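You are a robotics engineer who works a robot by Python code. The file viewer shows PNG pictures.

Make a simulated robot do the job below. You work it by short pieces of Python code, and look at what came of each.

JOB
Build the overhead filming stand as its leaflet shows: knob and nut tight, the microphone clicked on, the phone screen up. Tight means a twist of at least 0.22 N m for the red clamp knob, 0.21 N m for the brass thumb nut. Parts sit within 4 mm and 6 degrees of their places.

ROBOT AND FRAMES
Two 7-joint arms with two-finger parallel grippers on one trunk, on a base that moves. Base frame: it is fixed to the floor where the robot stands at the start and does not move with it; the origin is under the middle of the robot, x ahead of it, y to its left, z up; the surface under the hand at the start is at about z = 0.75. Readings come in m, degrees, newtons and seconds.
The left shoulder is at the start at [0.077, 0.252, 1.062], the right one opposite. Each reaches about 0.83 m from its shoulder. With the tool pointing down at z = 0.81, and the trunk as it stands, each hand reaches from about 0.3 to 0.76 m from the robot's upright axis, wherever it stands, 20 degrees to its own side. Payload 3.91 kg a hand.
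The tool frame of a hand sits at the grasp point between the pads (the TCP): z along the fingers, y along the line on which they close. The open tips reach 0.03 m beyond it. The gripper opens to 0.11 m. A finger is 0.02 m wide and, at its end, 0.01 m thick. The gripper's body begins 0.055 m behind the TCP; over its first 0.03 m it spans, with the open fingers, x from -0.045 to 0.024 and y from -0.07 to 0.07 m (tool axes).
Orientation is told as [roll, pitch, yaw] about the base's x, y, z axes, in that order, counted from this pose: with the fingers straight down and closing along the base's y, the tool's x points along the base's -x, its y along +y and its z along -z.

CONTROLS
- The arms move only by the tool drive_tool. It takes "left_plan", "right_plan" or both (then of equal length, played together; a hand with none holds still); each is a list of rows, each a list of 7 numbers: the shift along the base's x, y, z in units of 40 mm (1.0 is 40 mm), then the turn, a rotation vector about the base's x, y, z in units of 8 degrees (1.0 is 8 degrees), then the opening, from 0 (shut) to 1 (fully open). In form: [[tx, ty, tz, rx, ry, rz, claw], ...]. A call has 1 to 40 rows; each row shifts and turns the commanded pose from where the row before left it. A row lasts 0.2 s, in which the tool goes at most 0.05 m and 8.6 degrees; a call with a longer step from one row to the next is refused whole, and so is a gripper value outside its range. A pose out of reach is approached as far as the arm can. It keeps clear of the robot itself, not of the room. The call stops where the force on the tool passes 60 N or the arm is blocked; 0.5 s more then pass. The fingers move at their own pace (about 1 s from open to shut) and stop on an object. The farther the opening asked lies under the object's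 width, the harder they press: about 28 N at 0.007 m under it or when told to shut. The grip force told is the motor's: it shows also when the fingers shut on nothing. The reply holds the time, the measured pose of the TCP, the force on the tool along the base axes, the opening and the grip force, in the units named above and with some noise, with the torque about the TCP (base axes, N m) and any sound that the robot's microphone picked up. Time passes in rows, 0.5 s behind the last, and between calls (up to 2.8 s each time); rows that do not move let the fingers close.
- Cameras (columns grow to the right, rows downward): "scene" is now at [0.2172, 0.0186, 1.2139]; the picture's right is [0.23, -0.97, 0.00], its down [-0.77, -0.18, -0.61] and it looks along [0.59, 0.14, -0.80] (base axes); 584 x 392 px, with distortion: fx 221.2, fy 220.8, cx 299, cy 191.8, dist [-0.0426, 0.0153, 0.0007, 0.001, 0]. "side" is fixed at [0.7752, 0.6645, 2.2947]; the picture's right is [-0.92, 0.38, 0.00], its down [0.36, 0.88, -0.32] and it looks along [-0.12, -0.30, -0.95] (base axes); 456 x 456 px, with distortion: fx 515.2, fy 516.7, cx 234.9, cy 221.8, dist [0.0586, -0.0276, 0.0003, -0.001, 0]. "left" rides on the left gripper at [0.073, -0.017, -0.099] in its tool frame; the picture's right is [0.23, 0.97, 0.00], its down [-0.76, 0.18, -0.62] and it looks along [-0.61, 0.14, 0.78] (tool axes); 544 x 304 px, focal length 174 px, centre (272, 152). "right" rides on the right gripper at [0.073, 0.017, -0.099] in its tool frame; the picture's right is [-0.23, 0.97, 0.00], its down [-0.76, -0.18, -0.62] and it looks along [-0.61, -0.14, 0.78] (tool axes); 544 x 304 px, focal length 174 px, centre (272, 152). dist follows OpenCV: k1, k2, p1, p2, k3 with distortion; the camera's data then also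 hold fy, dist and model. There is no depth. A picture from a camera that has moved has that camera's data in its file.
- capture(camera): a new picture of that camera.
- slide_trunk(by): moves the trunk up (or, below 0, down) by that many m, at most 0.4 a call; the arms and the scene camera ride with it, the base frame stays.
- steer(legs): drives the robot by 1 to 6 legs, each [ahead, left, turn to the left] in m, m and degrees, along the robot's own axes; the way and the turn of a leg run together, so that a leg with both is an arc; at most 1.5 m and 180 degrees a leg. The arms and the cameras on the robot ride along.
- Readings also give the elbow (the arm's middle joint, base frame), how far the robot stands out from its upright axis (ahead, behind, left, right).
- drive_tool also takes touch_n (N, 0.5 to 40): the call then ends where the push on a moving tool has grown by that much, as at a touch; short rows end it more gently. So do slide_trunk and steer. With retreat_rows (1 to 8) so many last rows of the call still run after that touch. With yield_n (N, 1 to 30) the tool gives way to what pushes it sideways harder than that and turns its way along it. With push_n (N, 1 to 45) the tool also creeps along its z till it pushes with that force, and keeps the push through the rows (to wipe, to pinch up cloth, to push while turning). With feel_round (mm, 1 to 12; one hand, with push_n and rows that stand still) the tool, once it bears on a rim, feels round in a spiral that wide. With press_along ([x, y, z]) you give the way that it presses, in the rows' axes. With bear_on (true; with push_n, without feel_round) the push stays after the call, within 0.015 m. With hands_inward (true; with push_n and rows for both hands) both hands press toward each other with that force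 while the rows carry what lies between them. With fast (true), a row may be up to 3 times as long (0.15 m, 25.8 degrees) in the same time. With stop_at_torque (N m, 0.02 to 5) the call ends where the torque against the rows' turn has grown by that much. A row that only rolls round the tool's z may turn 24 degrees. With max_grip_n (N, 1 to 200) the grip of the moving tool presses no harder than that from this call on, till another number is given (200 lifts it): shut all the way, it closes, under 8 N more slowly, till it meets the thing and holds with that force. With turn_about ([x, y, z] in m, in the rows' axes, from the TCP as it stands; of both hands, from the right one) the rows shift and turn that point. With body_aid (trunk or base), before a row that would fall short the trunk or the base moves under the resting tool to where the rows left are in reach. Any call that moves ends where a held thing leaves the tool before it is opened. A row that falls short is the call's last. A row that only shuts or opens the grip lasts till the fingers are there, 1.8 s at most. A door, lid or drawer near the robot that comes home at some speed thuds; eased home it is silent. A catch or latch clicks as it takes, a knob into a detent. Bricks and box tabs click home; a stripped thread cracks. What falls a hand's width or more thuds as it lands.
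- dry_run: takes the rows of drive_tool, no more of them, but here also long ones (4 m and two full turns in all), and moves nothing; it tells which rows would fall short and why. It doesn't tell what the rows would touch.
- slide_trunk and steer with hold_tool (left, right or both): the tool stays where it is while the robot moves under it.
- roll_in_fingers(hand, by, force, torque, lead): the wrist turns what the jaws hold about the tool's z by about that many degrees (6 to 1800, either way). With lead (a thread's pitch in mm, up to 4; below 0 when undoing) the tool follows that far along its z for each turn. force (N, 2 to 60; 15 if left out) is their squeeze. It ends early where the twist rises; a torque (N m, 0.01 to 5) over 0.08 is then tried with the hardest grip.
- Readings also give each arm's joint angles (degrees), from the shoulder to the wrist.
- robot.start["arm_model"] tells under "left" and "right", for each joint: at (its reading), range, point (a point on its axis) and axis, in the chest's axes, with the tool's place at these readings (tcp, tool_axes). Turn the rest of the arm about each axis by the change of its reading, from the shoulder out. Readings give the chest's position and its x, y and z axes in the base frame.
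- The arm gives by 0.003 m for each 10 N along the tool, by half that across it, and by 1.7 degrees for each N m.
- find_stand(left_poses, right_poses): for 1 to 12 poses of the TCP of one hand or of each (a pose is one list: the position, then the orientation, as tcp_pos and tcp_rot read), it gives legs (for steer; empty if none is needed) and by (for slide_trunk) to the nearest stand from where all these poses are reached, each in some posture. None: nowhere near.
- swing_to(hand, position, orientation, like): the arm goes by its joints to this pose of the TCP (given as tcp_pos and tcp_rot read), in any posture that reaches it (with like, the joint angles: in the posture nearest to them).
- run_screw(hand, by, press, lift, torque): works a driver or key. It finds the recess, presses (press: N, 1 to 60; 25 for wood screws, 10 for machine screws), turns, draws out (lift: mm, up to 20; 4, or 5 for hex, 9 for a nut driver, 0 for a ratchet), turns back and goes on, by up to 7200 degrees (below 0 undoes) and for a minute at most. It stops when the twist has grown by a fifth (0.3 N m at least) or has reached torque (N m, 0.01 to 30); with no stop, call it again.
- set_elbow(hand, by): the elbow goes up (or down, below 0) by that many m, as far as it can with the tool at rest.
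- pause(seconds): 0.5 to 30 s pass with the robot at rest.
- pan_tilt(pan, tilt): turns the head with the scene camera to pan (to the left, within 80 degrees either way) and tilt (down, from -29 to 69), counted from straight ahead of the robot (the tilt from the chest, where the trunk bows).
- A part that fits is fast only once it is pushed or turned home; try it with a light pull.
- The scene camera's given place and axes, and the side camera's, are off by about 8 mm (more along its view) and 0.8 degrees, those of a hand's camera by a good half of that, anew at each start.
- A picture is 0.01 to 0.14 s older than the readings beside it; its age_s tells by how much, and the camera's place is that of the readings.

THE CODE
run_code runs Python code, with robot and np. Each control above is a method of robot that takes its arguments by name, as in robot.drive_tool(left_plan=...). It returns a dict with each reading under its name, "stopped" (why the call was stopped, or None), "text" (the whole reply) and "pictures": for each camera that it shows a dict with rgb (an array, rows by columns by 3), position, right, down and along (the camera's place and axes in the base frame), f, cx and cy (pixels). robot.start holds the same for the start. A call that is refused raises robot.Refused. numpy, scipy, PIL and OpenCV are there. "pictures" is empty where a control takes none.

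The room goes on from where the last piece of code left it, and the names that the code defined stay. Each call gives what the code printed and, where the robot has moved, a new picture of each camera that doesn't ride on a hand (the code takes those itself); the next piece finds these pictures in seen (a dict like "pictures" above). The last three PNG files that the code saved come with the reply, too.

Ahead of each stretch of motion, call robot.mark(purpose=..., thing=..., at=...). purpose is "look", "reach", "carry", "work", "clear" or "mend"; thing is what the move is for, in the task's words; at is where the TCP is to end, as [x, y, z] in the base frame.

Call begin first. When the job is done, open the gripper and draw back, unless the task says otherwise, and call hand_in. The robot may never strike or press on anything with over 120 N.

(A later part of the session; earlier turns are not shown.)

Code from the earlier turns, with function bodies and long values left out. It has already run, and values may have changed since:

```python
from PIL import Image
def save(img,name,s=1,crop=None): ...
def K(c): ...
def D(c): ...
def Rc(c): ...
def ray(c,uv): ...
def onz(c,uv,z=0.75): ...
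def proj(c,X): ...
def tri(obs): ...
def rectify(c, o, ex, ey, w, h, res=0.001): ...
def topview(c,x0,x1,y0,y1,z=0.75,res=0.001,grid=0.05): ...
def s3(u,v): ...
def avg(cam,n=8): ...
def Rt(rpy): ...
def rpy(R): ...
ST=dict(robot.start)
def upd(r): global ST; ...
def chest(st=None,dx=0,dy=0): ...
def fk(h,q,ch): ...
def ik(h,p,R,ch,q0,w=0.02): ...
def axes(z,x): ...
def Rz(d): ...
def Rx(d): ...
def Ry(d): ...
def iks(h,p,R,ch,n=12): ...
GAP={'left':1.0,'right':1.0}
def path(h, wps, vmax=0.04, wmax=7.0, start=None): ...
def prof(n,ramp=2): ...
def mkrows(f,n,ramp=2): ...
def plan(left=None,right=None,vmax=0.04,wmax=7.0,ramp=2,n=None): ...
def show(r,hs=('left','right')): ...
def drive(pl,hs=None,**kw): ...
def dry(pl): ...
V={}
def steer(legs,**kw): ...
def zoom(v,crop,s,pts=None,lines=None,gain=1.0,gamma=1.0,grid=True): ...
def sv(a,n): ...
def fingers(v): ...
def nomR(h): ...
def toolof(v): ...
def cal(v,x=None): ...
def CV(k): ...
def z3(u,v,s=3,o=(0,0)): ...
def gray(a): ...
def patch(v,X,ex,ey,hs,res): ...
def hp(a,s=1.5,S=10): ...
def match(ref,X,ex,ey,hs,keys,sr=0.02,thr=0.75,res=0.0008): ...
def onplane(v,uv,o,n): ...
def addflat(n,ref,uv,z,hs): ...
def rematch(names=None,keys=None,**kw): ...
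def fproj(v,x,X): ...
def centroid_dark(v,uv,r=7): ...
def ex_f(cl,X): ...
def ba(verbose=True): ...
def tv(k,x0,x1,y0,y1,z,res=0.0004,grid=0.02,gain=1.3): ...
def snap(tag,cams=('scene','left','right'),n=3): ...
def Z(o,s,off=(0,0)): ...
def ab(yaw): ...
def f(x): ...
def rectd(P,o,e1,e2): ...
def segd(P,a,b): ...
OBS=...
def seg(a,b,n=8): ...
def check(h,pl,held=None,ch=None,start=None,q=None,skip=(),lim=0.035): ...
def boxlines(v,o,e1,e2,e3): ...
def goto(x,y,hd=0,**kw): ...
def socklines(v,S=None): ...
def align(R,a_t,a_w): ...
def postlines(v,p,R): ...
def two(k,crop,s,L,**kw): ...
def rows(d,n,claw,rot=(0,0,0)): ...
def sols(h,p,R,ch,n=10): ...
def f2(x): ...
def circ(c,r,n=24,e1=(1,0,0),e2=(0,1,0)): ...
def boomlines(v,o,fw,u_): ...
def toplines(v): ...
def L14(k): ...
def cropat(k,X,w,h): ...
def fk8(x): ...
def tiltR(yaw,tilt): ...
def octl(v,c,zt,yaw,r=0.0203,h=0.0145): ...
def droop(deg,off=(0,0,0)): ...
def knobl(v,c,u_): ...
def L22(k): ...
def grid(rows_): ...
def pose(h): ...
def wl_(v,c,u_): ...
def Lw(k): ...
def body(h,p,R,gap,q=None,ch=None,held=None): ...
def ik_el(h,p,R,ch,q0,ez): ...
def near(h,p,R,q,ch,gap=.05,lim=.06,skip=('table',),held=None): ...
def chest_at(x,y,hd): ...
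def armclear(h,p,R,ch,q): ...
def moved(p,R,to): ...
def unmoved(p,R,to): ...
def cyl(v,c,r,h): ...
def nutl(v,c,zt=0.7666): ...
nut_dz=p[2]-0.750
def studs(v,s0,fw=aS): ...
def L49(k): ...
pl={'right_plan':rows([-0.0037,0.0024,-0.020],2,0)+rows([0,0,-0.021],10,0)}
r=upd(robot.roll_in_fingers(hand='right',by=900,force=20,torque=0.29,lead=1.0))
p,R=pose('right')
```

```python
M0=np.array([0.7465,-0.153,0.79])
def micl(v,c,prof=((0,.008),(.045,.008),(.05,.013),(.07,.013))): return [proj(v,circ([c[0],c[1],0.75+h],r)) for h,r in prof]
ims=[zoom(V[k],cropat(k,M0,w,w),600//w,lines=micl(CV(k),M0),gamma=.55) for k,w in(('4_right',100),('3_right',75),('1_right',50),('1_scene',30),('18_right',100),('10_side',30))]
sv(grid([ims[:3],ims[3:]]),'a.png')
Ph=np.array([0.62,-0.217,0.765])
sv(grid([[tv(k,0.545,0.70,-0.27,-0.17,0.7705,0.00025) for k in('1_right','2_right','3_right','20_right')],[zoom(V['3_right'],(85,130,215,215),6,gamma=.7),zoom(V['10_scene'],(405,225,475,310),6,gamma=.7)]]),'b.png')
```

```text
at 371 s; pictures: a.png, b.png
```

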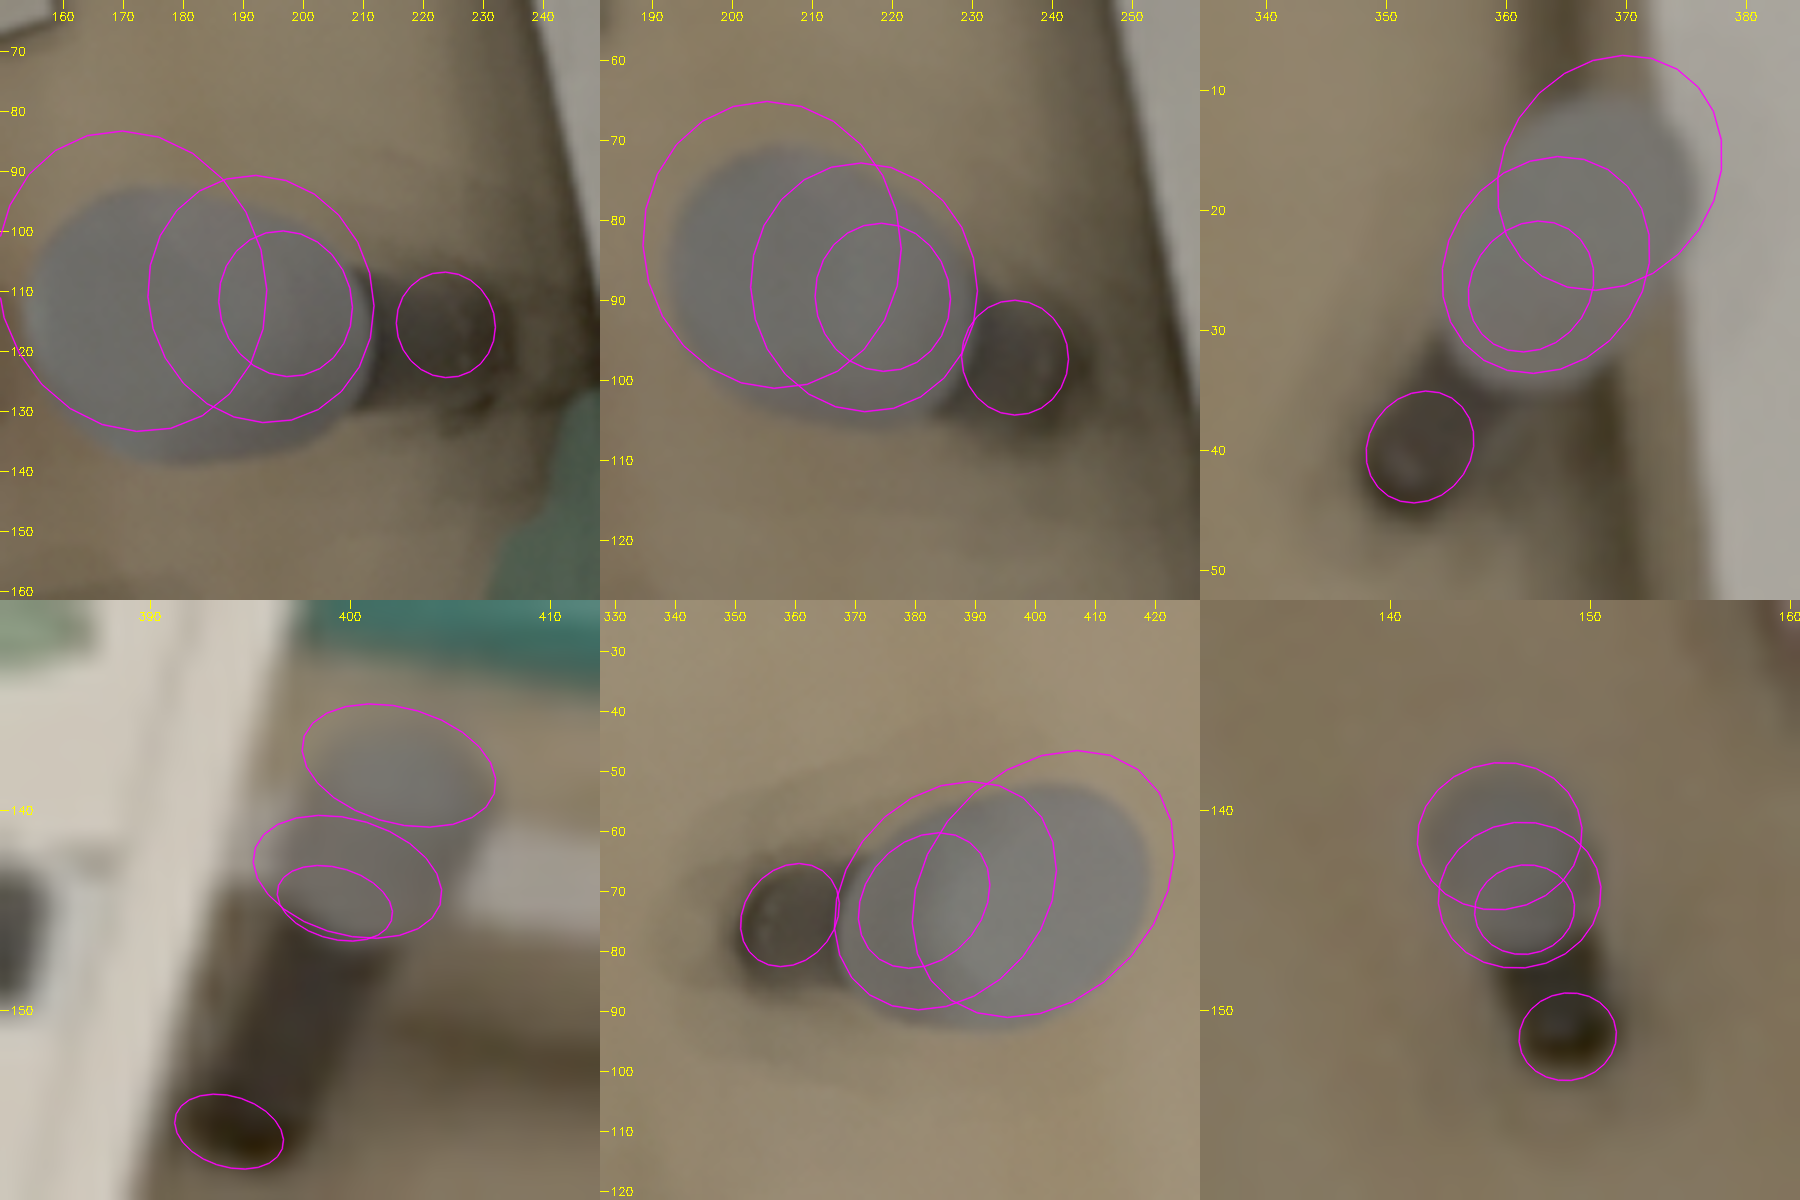

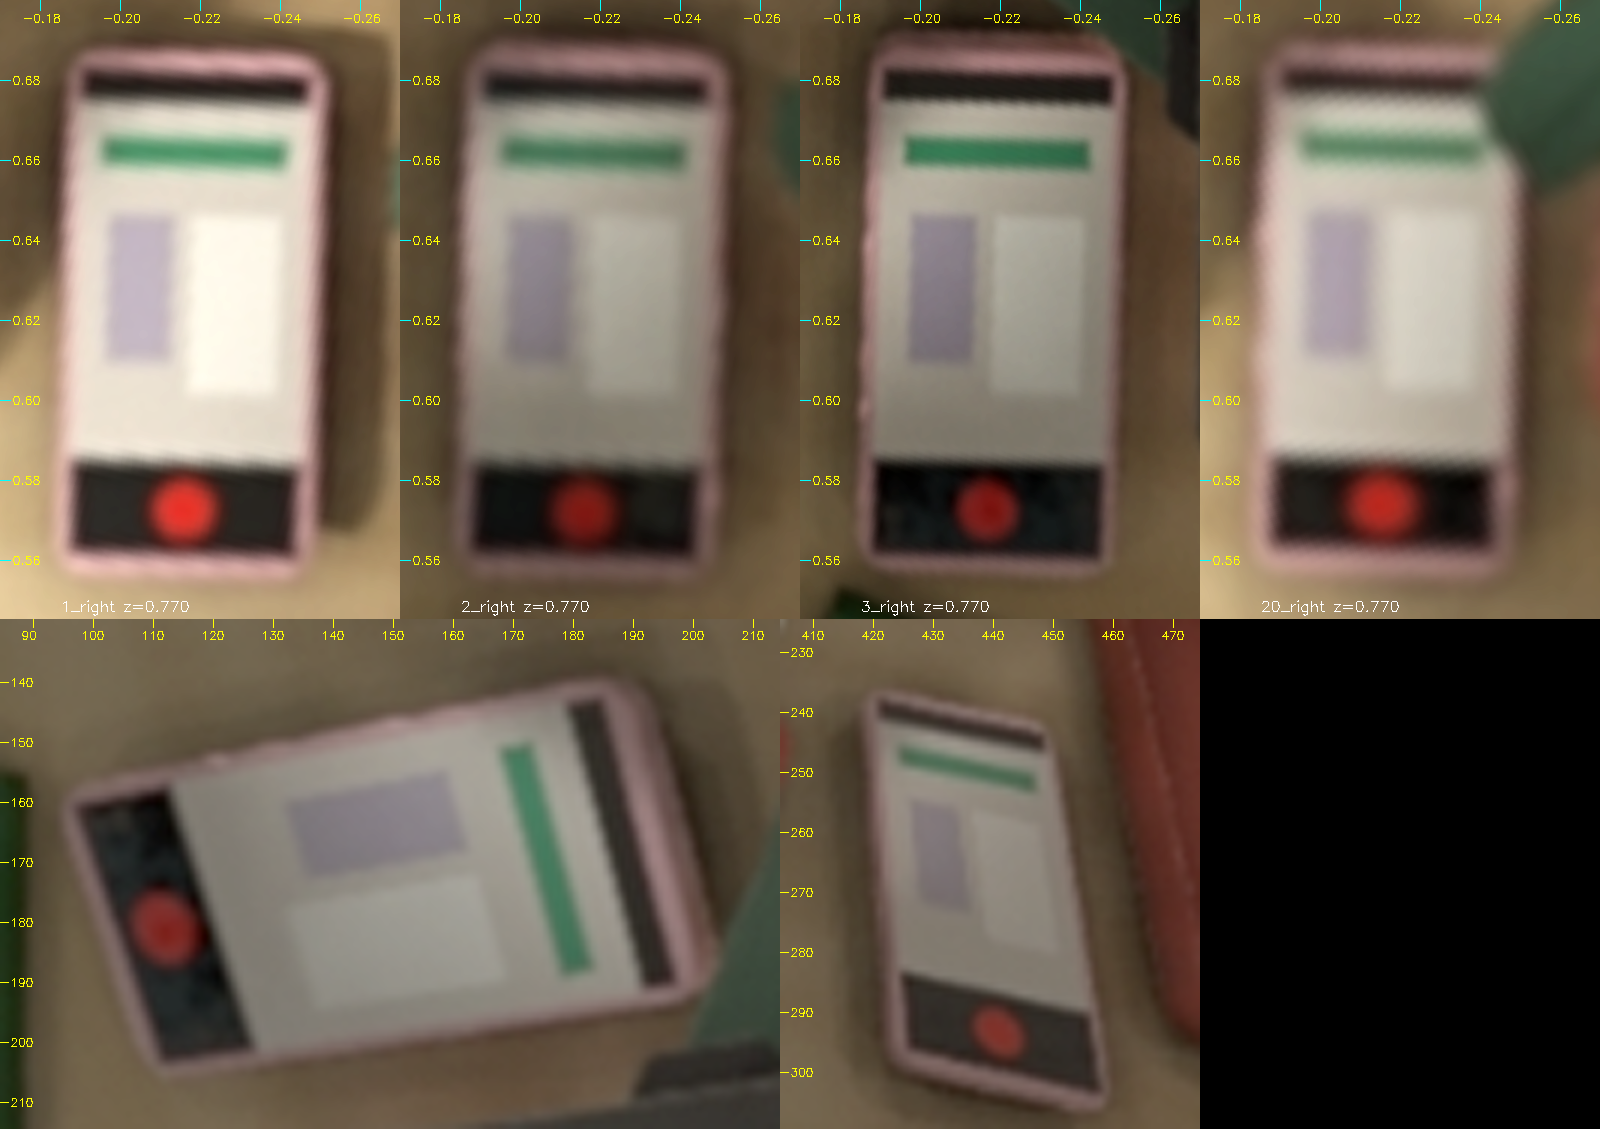

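```python
snap('53',cams=('scene','side','right'))
save(V['53_scene'],'a.png',2); save(V['53_side'],'b.png',2); save(V['53_right'],'c.png',2)
```

```text
at 371 s; pictures: a.png, b.png, c.png
```

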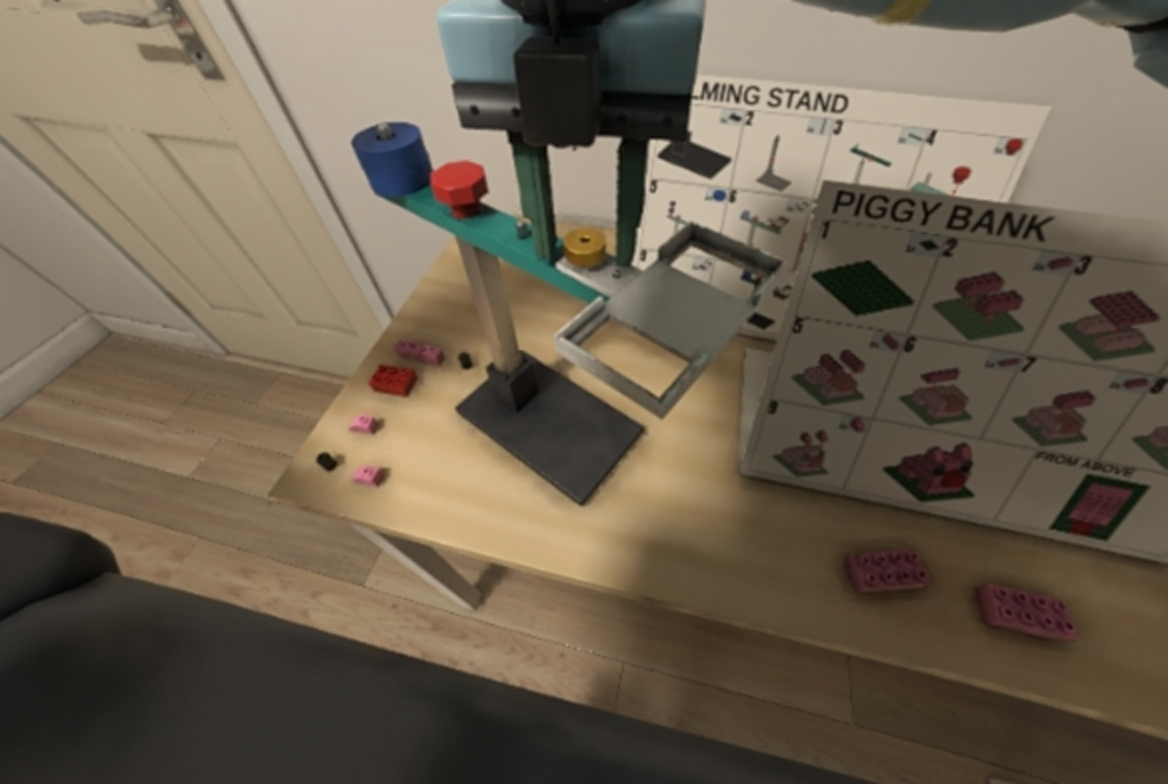

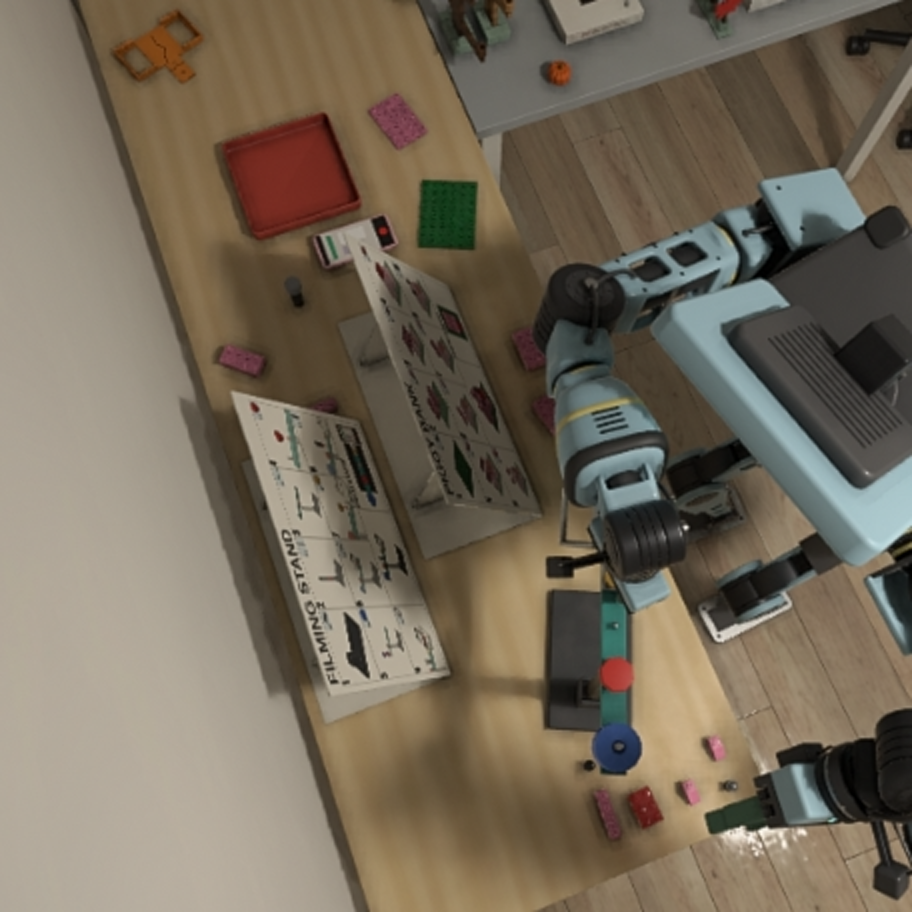

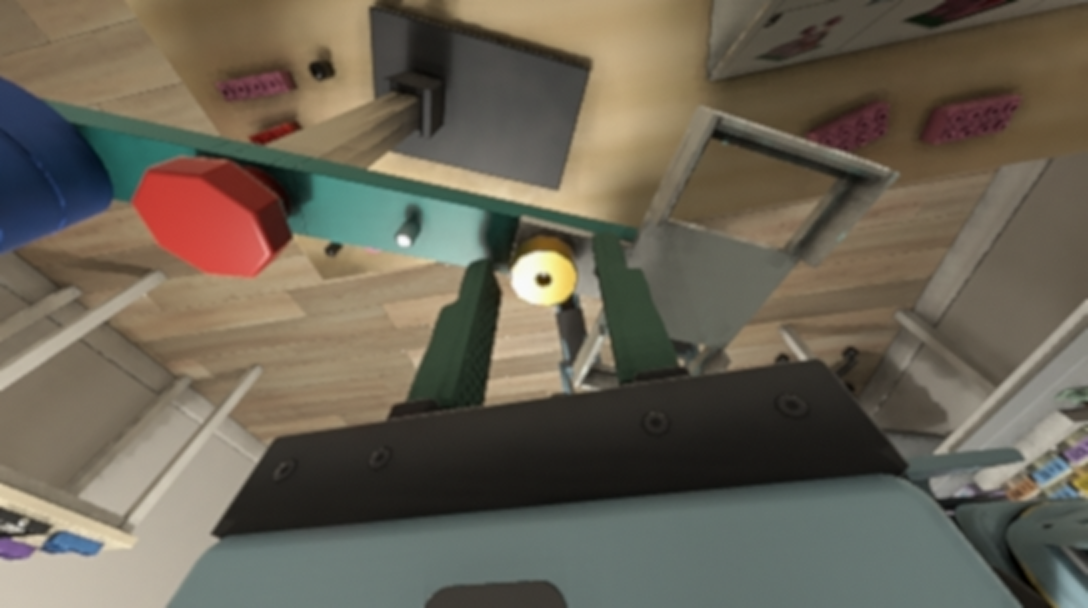

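```python
c0=np.array([0.80,0.28,0.88])
L=[]
for k,v in V.items():
    c=CV(k); d=c0-np.array(c['position']); 
    if d@np.array(c['along'])<0.05: continue
    u=proj(c,c0)[0]; H,W=v['rgb'].shape[:2]
    if 0<u[0]<W and 0<u[1]<H: L.append((c['f']/ (d@np.array(c['along'])),k,u.round(0),np.round(c['position'],2)))
for l in sorted(L,key=lambda x:-x[0])[:14]: print(l)
c0=np.array([0.7465,-0.1555,0.79]);L=[]
for k,v in V.items():
    c=CV(k); d=c0-np.array(c['position']); 
    if d@np.array(c['along'])<0.05: continue
    u=proj(c,c0)[0]; H,W=v['rgb'].shape[:2]
    if 0<u[0]<W and 0<u[1]<H: L.append((c['f']/ (d@np.array(c['along'])),k,u.round(0),np.round(c['position'],2)))
print()
for l in sorted(L,key=lambda x:-x[0])[:14]: print(l)
import os; print([f for f in os.listdir('.') if f.endswith('png')])
```

```text
(np.float64(546.9318875303544), '31_right', array([521., 177.]), array([0.62, 0.68, 1.22]))
(np.float64(539.4487929107257), '34_right', array([517., 176.]), array([0.62, 0.68, 1.23]))
(np.float64(519.2531477035661), '28_right', array([473., 148.]), array([0.6 , 0.66, 1.16]))
(np.float64(519.1362586832037), '48_left', array([446., 149.]), array([0.52, 0.55, 1.15]))
(np.float64(503.17061669931627), '47_left', array([441., 145.]), array([0.52, 0.55, 1.16]))
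(np.float64(500.3958551568299), '37_right', array([258., 236.]), array([0.68, 0.61, 1.05]))
(np.float64(500.18384640356106), '46_left', array([440., 146.]), array([0.52, 0.55, 1.16]))
(np.float64(482.5456973350865), '45_left', array([435., 133.]), array([0.51, 0.54, 1.19]))
(np.float64(473.01810956190366), '2_left', array([196., 179.]), array([0.5 , 0.37, 1.13]))
(np.float64(472.6167733950006), '4_left', array([196., 179.]), array([0.49, 0.37, 1.13]))
(np.float64(470.7978474748701), '44_right', array([374., 107.]), array([0.54, 0.31, 1.23]))
(np.float64(467.1766453018478), '0_right', array([433., 196.]), array([0.42, 0.02, 1.11]))
(np.float64(461.0420357059193), '36_scene', array([459., 150.]), array([0.4 , 0.59, 1.21]))
(np.float64(427.4931265910405), '10_scene', array([227., 135.]), array([0.43, 0.02, 1.21]))

(np.float64(1598.8396977231564), '19_right', array([416., 109.]), array([ 0.68, -0.1 ,  0.91]))
(np.float64(1419.9612895107941), '4_right', array([202., 116.]), array([ 0.81, -0.18,  0.91]))
(np.float64(1233.3347810220228), '18_right', array([379.,  75.]), array([ 0.68, -0.12,  0.95]))
(np.float64(1071.7412246785354), '3_right', array([222.,  93.]), array([ 0.81, -0.2 ,  0.95]))
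(np.float64(607.4115272732136), '1_right', array([361.,  30.]), array([ 0.61, -0.28,  1.12]))
(np.float64(546.4568417628639), '2_right', array([247.,  65.]), array([ 0.81, -0.28,  1.12]))
(np.float64(482.8507291274796), '17_right', array([312.,  26.]), array([ 0.65, -0.23,  1.23]))
(np.float64(440.19782846628766), '10_scene', array([406., 207.]), array([0.43, 0.02, 1.21]))
(np.float64(439.2591852387643), '13_scene', array([405., 207.]), array([0.43, 0.02, 1.22]))
(np.float64(434.59963838196285), '5_scene', array([406., 203.]), array([0.42, 0.02, 1.21]))
(np.float64(433.1422341888827), '2_scene', array([405., 203.]), array([0.42, 0.02, 1.22]))
(np.float64(432.9898758710524), '4_scene', array([405., 203.]), array([0.42, 0.02, 1.22]))
(np.float64(416.0881814671439), '46_scene', array([574., 184.]), array([0.27, 0.43, 1.21]))
(np.float64(416.06299207027007), '51_scene', array([574., 184.]), array([0.27, 0.43, 1.21]))
['leaf.png', 'a.png', 'c.png', 'scene.png', 'top_side.png', 'left.png', 't1.png', 'side.png', 'b.png', 'right.png']
at 371 s; pictures: none, as the robot has not moved
```

```python
im=Image.open('leaf.png'); print(im.size); im.save('a.png')
m=np.array([0.7465,-0.1555,0.785])
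sv(np.hstack([zoom(V[k],cropat(k,m,110,130),5,gain=1.6,gamma=0.8) for k in('19_right','4_right')]),'b.png')
save(V['0_right'],'c.png',5,crop=(330,110,544,304))
```

```text
(1680, 1200)
at 371 s; pictures: a.png, b.png, c.png
```

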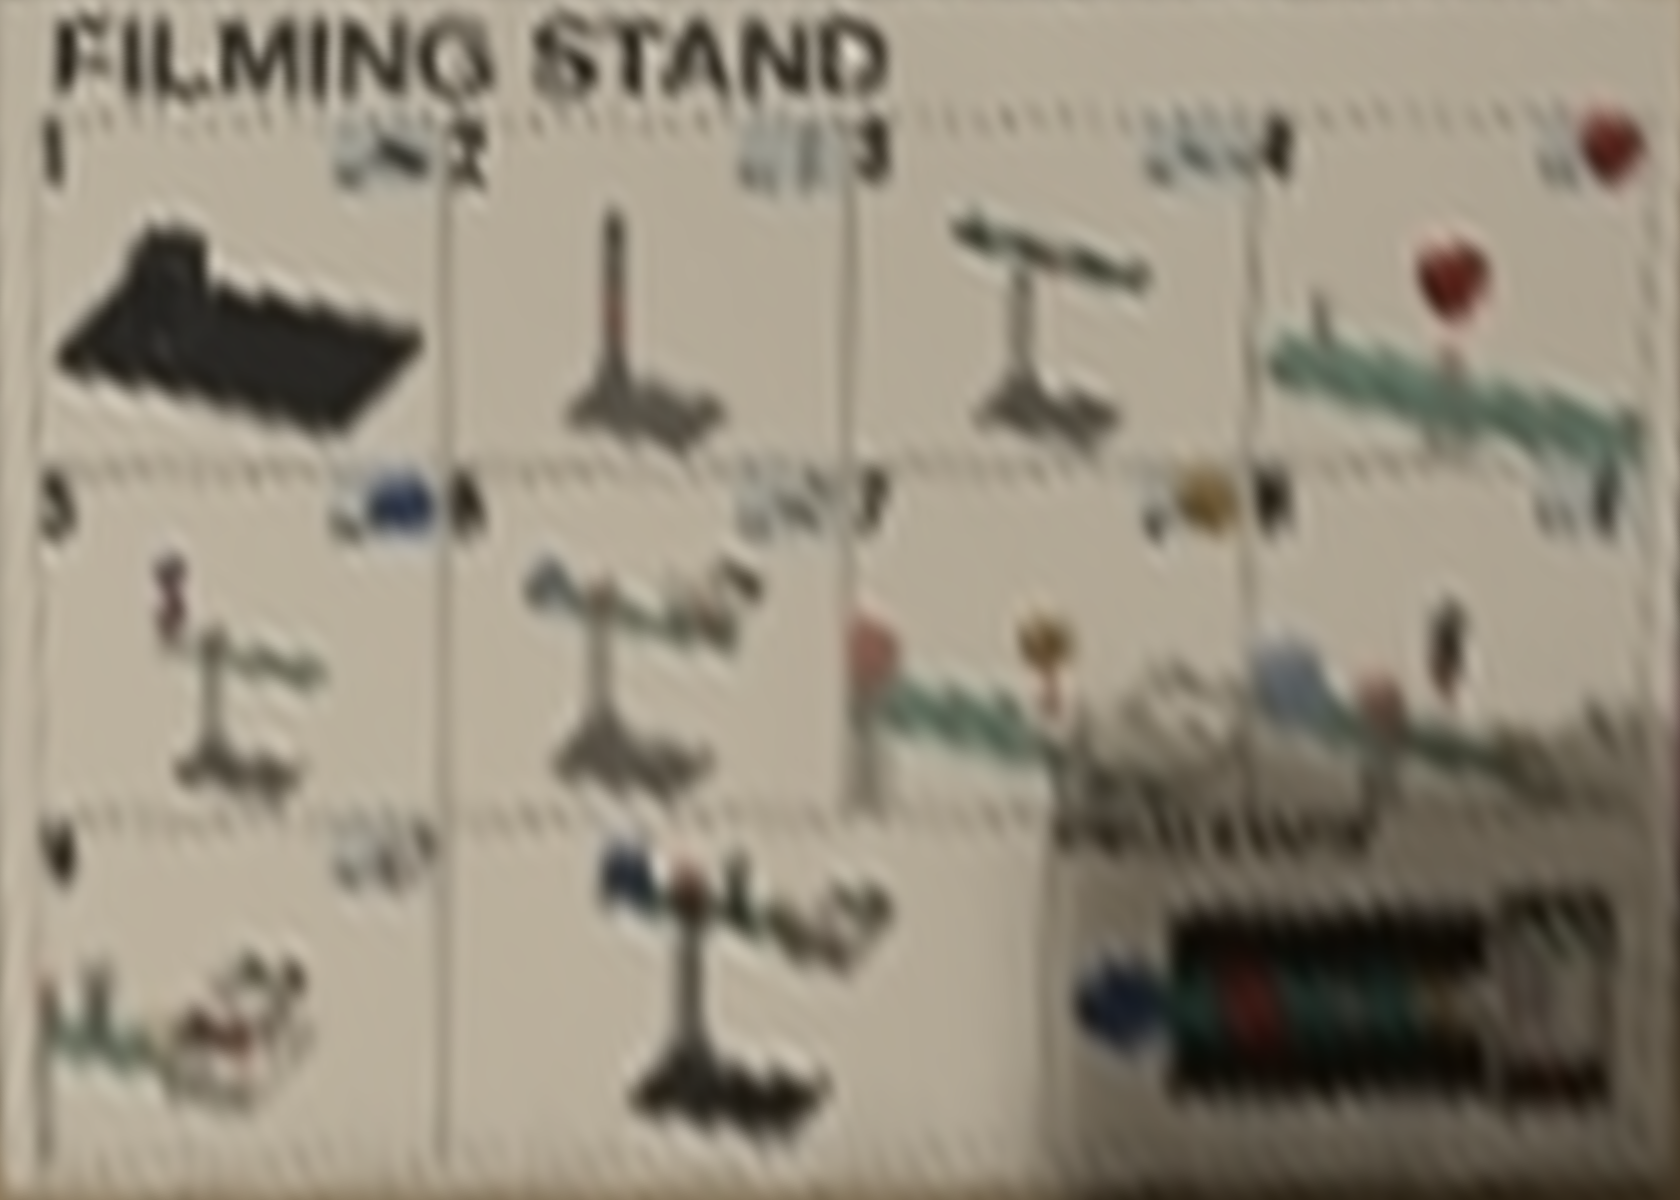

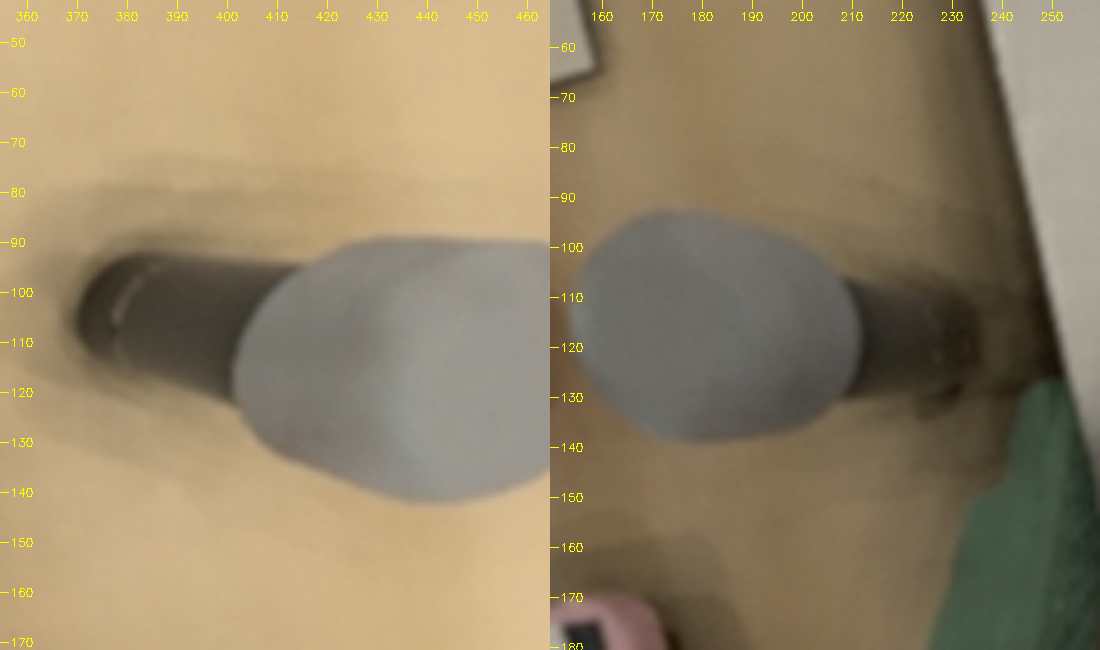

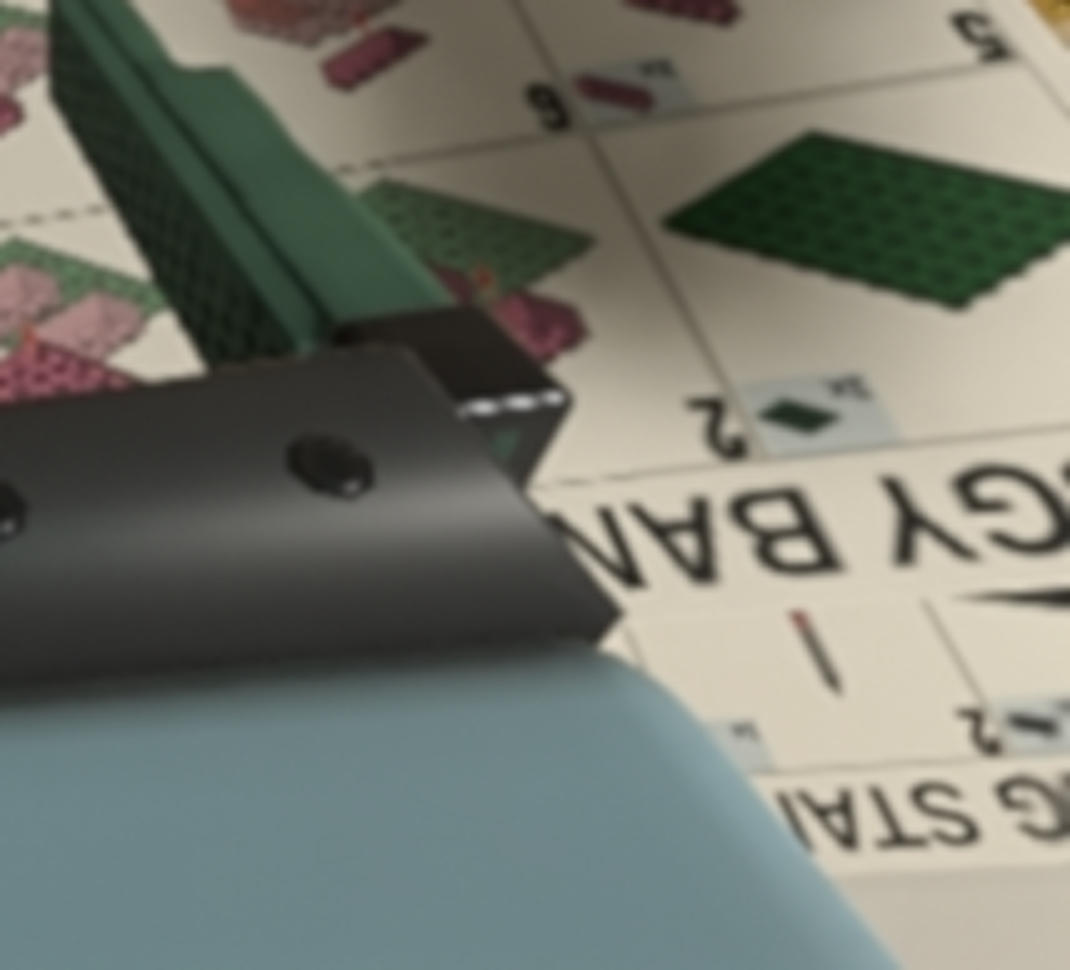

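```python
GAP['right']=0.38
MIC=np.array([0.7465,-0.1555,0.75])
to=(0.14,0.0,0)
p0,R_=pose('right'); print(p0,rpy(R_))
Rm=Rt([0,0,-180])
pa,Ra_=unmoved(np.array([MIC[0],MIC[1],1.11]),Rm,to); print(pa)
pl=plan(right=[(p0+[0,0,0.045],None,0.38),(np.array([0.535,0.45,1.12]),None,0.42),(pa,Ra_,0.45)],vmax=0.035)
p1,R1,q1=check('right',pl); dry(pl)
# base trip clearance
def trip(h,p,R,q,gap,to,held=None,lim=0.05,skip=()):
    bx,by,bh=ST['robot x, y, heading']; worst={}
    for t in np.linspace(0,1,25):
        b=(bx+(to[0]-bx)*t,by+(to[1]-by)*t,bh+(to[2]-bh)*t)
        pp,RR=moved(p,R,b); ch=chest_at(*b)
        for n,(Pp,rad) in body(h,pp,RR,gap,q,ch,held).items():
            for o,fn in OBS.items():
                if o in skip: continue
                d=fn(Pp).min()-rad
                if d<worst.get((n,o),(lim,))[0]: worst[(n,o)]=(round(float(d),3),round(t,2))
    print(h,'trip',worst)
trip('right',p1,R1,q1,0.05,to,lim=0.07)
pL,RL=pose('left'); trip('left',pL,RL,np.array(ST['left_joint angles']),0.05,to,lim=0.09)
# descent there
st=moved(p1,R1,to); ch=chest_at(*to)
f,T=path('right',[(np.array([MIC[0],MIC[1],0.826]),Rm,0.45)],start=st)
pl2={'right_plan':mkrows(f,10)}
check('right',pl2,ch=ch,start=st,q=q1,skip=('mic',),lim=0.06)
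```

```text
[0.5098 0.4958 1.0563] [   0.5957   -0.4893 -177.9984]
[0.6639 0.2557 1.11  ]
right ikerr 0.0 q end [143.  18. -82.  57. -80. 113.  43.] elbow [0.44 0.09 1.18] near {('fing', 'boom'): (0.015, 0), ('fing', 'cradle'): (0.011, 0)}
{'right_plan': 12} every row is in reach
right trip {('fing', 'piggy'): (0.055, np.float64(0.0))}
left trip {('fing', 'w'): (0.088, np.float64(0.29)), ('fing', 'knob'): (0.089, np.float64(0.46)), ('upper', 'cradle'): (0.067, np.float64(1.0)), ('fore', 'cradle'): (0.088, np.float64(1.0))}
right ikerr 0.0 q end [118.  27. -90.  77. -93.  87.  50.] elbow [ 0.53 -0.37  1.03] near {('body', 'piggy'): (0.045, 4), ('wrist', 'piggy'): (0.055, 6), ('fore', 'piggy'): (0.054, 9), ('fing', 'table'): (0.043, 9)}
at 371 s; pictures: scene, side
```

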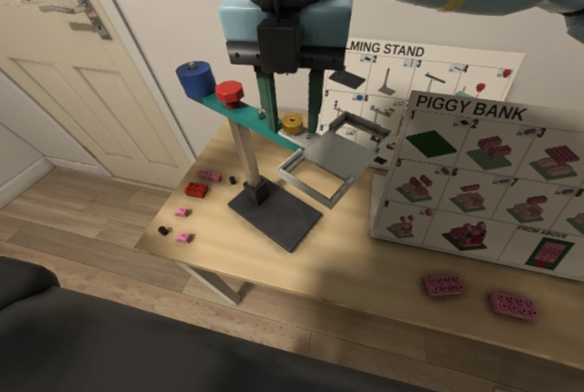

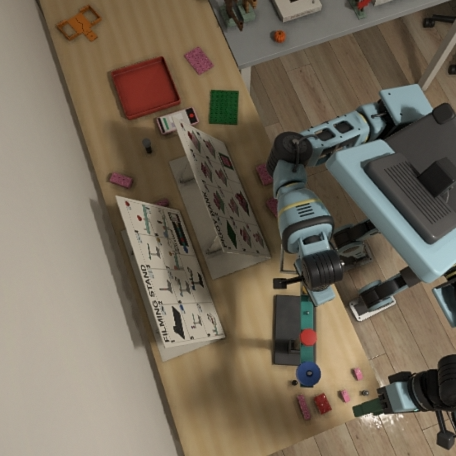

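```python
robot.mark(purpose='clear',thing='brass thumb nut',at=[float(x) for x in pa])
r=drive(pl)
if not r['stopped']:
    robot.mark(purpose='reach',thing='microphone',at=[0.7465,-0.1555,0.826])
    r=goto(*to)
snap('54',cams=('scene','right'))
m=MIC+[0,0,0.04]
sv(np.hstack([two(k,cropat(k,m,60,60),6,micl(CV(k),MIC,((0,.009),(.045,.0118),(.067,.0118)))) for k in('54_right','54_scene')]),'a.png')
save(V['54_right'],'b.png',2)
print(V['54_right']['tcp'][0],rpy(V['54_right']['tcp'][1]))
```

```text
t 374.5 stopped: None base [0.0577, 0.4123, -0.1] trunk [-0.319, 0.195]
  right [0.6624, 0.2541, 1.1115] [-0.1, 0.1, 179.9] F [-0.6, -0.8, 0.1] T [-0.04, 0.04, -0.01] gap 0.0486 0.0 q [146.0, 18.6, -87.6, 57.8, -75.6, 109.9, 42.5] el [0.4288, 0.0833, 1.1882]
  + right joints allow a turn about the tool's z of : [130.0, -210.0]
  + stops so far : 1
t 378.8 stopped: None base [0.141, -0.0015, 0.2] trunk [-0.321, 0.194]
  left [0.6004, 0.3696, 1.1902] [39.1, 9.7, -101.4] F [0.4, -0.4, 0.1] T [-0.01, -0.02, -0.01] gap 0.0491 0.0 q [155.3, 70.3, -73.5, 113.9, 91.6, -100.0, -61.6] el [0.3277, 0.5557, 1.1391]
  right [0.7467, -0.1587, 1.1103] [-0.1, 0.1, 179.9] F [0.4, -0.6, 1.0] T [0.02, 0.0, -0.03] gap 0.0486 0.1 q [146.0, 18.7, -87.6, 58.1, -75.6, 109.8, 42.6] el [0.514, -0.33, 1.1862]
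  + stops so far : 1
[ 0.747  -0.1577  1.1106] [ -0.0524   0.0218 179.8774]
at 379 s; pictures: scene, side, a.png, b.png
```

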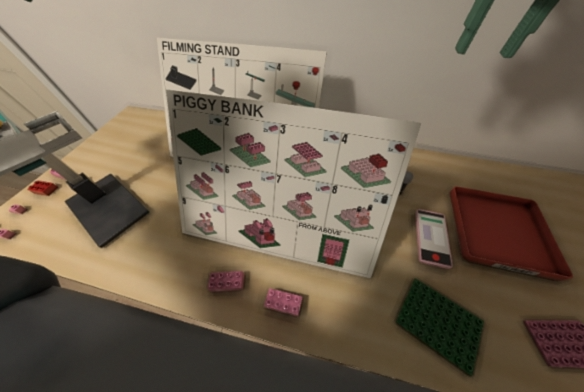

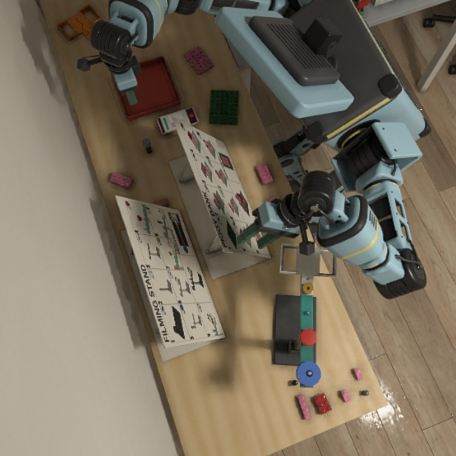

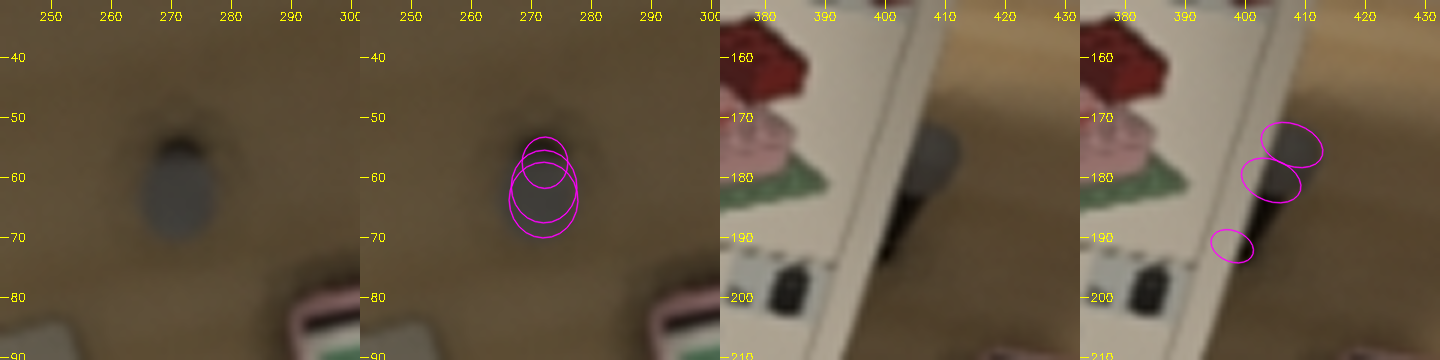

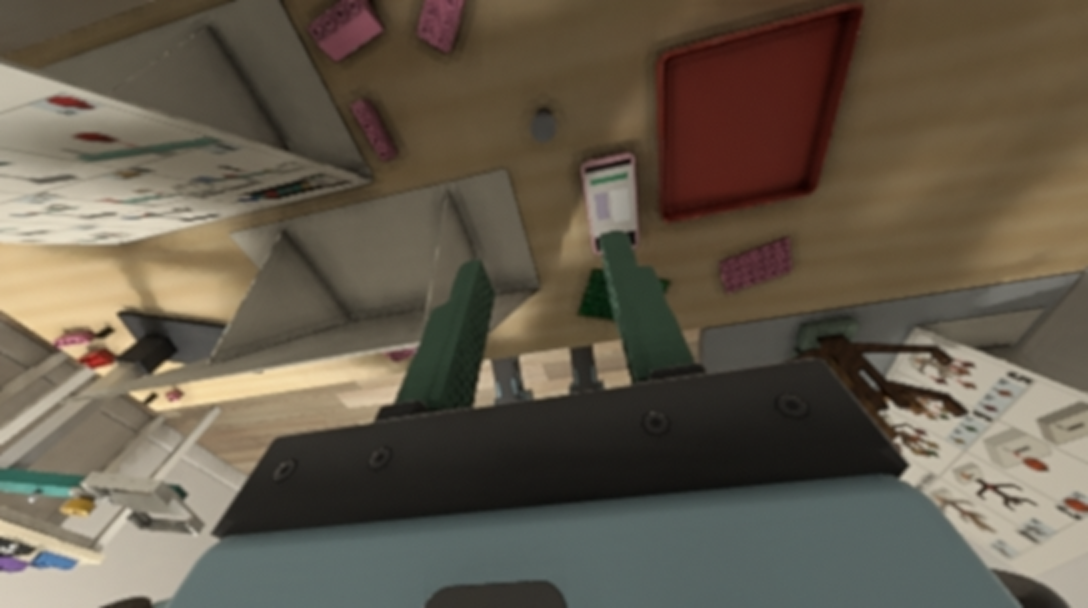

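```python
MIC=np.array([0.7465,-0.154,0.75])
pl=plan(right=[(np.array([MIC[0],MIC[1],0.868]),Rm,0.42)],vmax=0.04)
check('right',pl,skip=('mic',),lim=0.06)
r=drive(pl)
snap('55',cams=('scene','right'))
k='55_right'
print(V[k]['tcp'][0],rpy(V[k]['tcp'][1]))
sv(two(k,cropat(k,MIC+[0,0,0.04],80,100),7,micl(CV(k),MIC,((0,.009),(.045,.0118),(.067,.0118))),gain=1.8,gamma=.8),'a.png')
save(V[k],'b.png',2)
```

```text
right ikerr 0.0 q end [126.  26. -95.  77. -86.  87.  51.] elbow [ 0.53 -0.37  1.07] near {('body', 'piggy'): (0.045, 4), ('wrist', 'piggy'): (0.054, 8), ('fore', 'piggy'): (0.06, 8)}
t 380.9 stopped: None base [0.141, -0.0017, 0.2] trunk [-0.321, 0.194]
  right [0.7468, -0.154, 0.8682] [0.0, -0.2, 179.8] F [-0.7, 0.0, 0.6] T [0.0, -0.01, 0.0] gap 0.0463 0.0 q [128.2, 25.9, -99.1, 77.0, -83.5, 84.8, 50.5] el [0.5279, -0.3743, 1.0803]
  + right joints allow a turn about the tool's z of : [120.0, -220.0]
  + stops so far : 1
[ 0.7481 -0.155   0.867 ] [  0.1133  -0.043  179.8903]
at 381 s; pictures: scene, side, a.png, b.png
```

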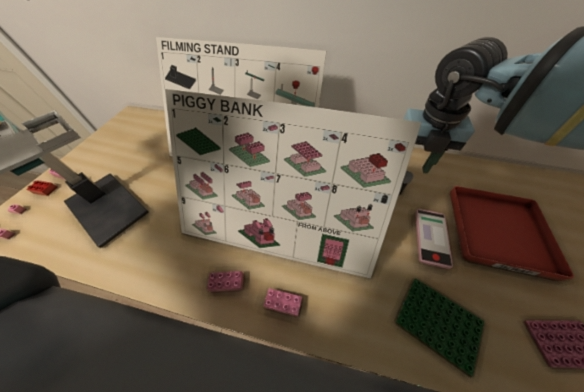

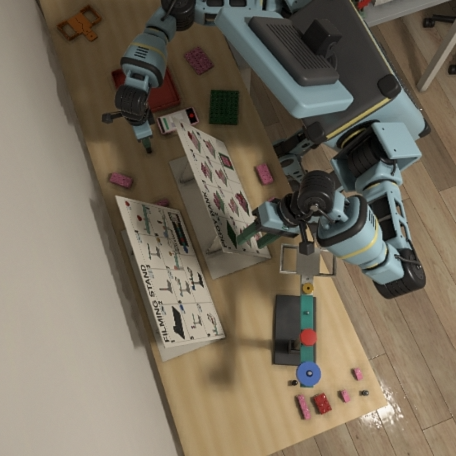

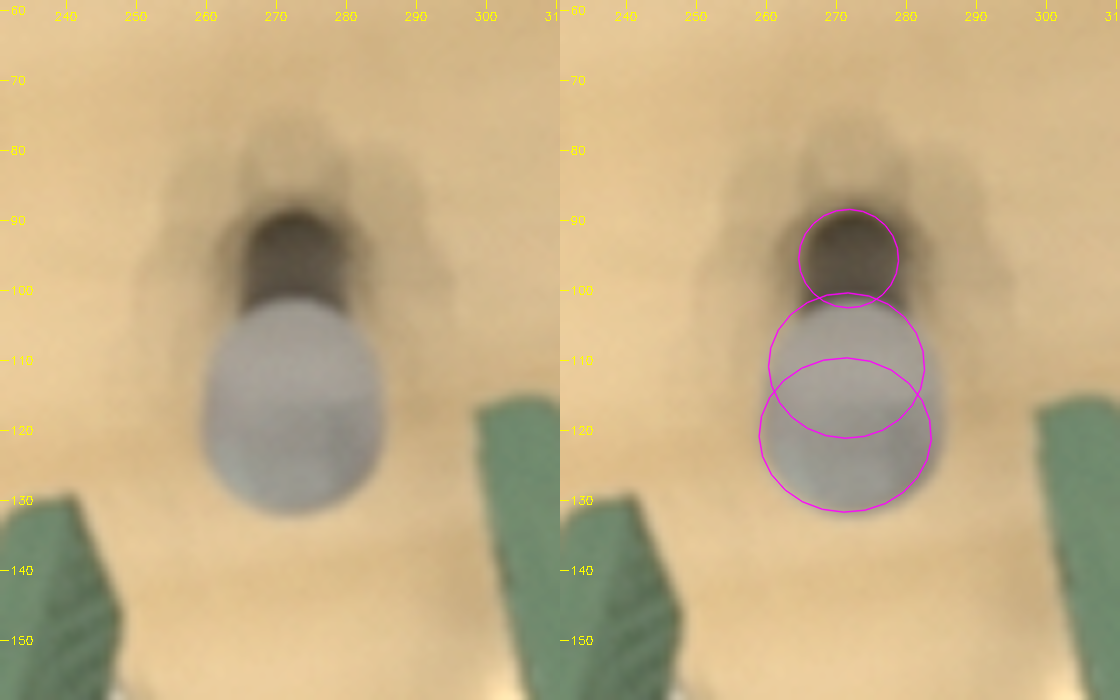

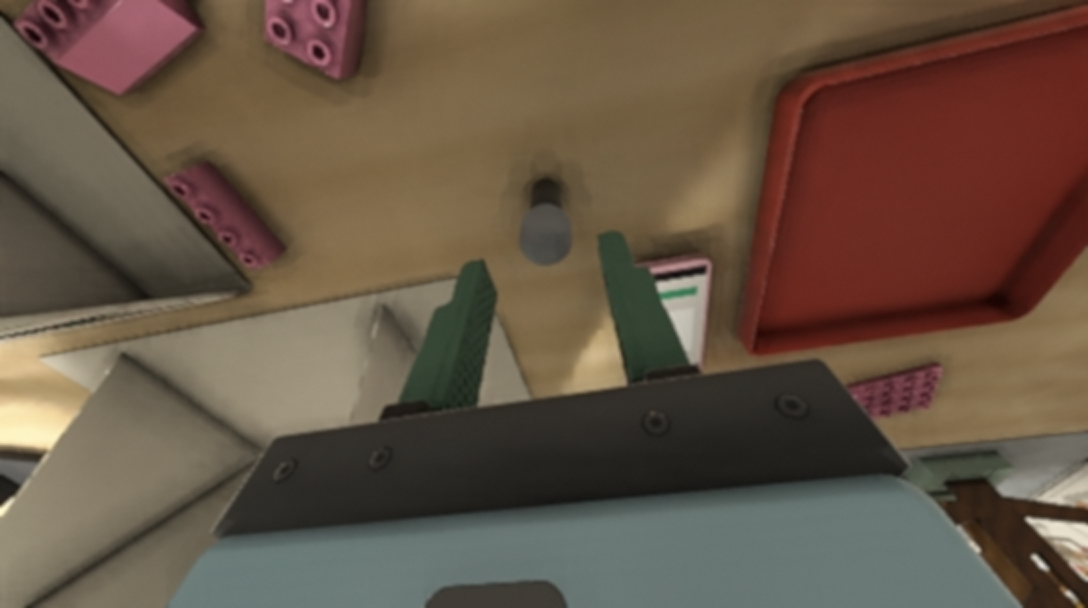

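```python
tp=V['55_right']['tcp'][0]
d=np.array([0.7463,-0.1549,0.815])-tp; print(d)
p,R=pose('right')
pl=plan(right=[(p+[d[0],d[1],-0.018],R,0.38),(p+d,R,0.33)],vmax=0.018)
pl['right_plan']+=rows([0,0,0],1,0.28)+rows([0,0,0],1,0.0)
r=drive(pl,max_grip_n=200)
snap('56',cams=('scene','right'))
k='56_right'; tp,tR=V[k]['tcp']
print(tp,rpy(tR))
sv(two(k,cropat(k,MIC+[0,0,0.04],90,110),6,micl(CV(k),tp,((0,.009),(.045,.0125),(.067,.0125))),gain=1.8,gamma=.8),'a.png')
```

```text
[-0.0018  0.0001 -0.052 ]
t 383.2 stopped: None base [0.141, -0.0017, 0.2] trunk [-0.321, 0.194]
  right [0.7426, -0.1547, 0.8155] [0.0, 0.0, 180.0] F [0.6, 0.8, -0.1] T [-0.01, 0.0, 0.03] gap 0.0244 28.2 q [123.5, 25.8, -100.6, 77.2, -86.9, 80.2, 51.1] el [0.5299, -0.3708, 1.0576]
  + left_mean force : [-0.01, -0.28, -0.12]
  + right_mean force : [0.07, -0.05, -0.36]
  + right joints allow a turn about the tool's z of : [120.0, -220.0]
  + stops so far : 1
[ 0.7445 -0.1536  0.8161] [ -0.0093  -0.0294 179.9015]
at 383 s; pictures: scene, side, a.png
```

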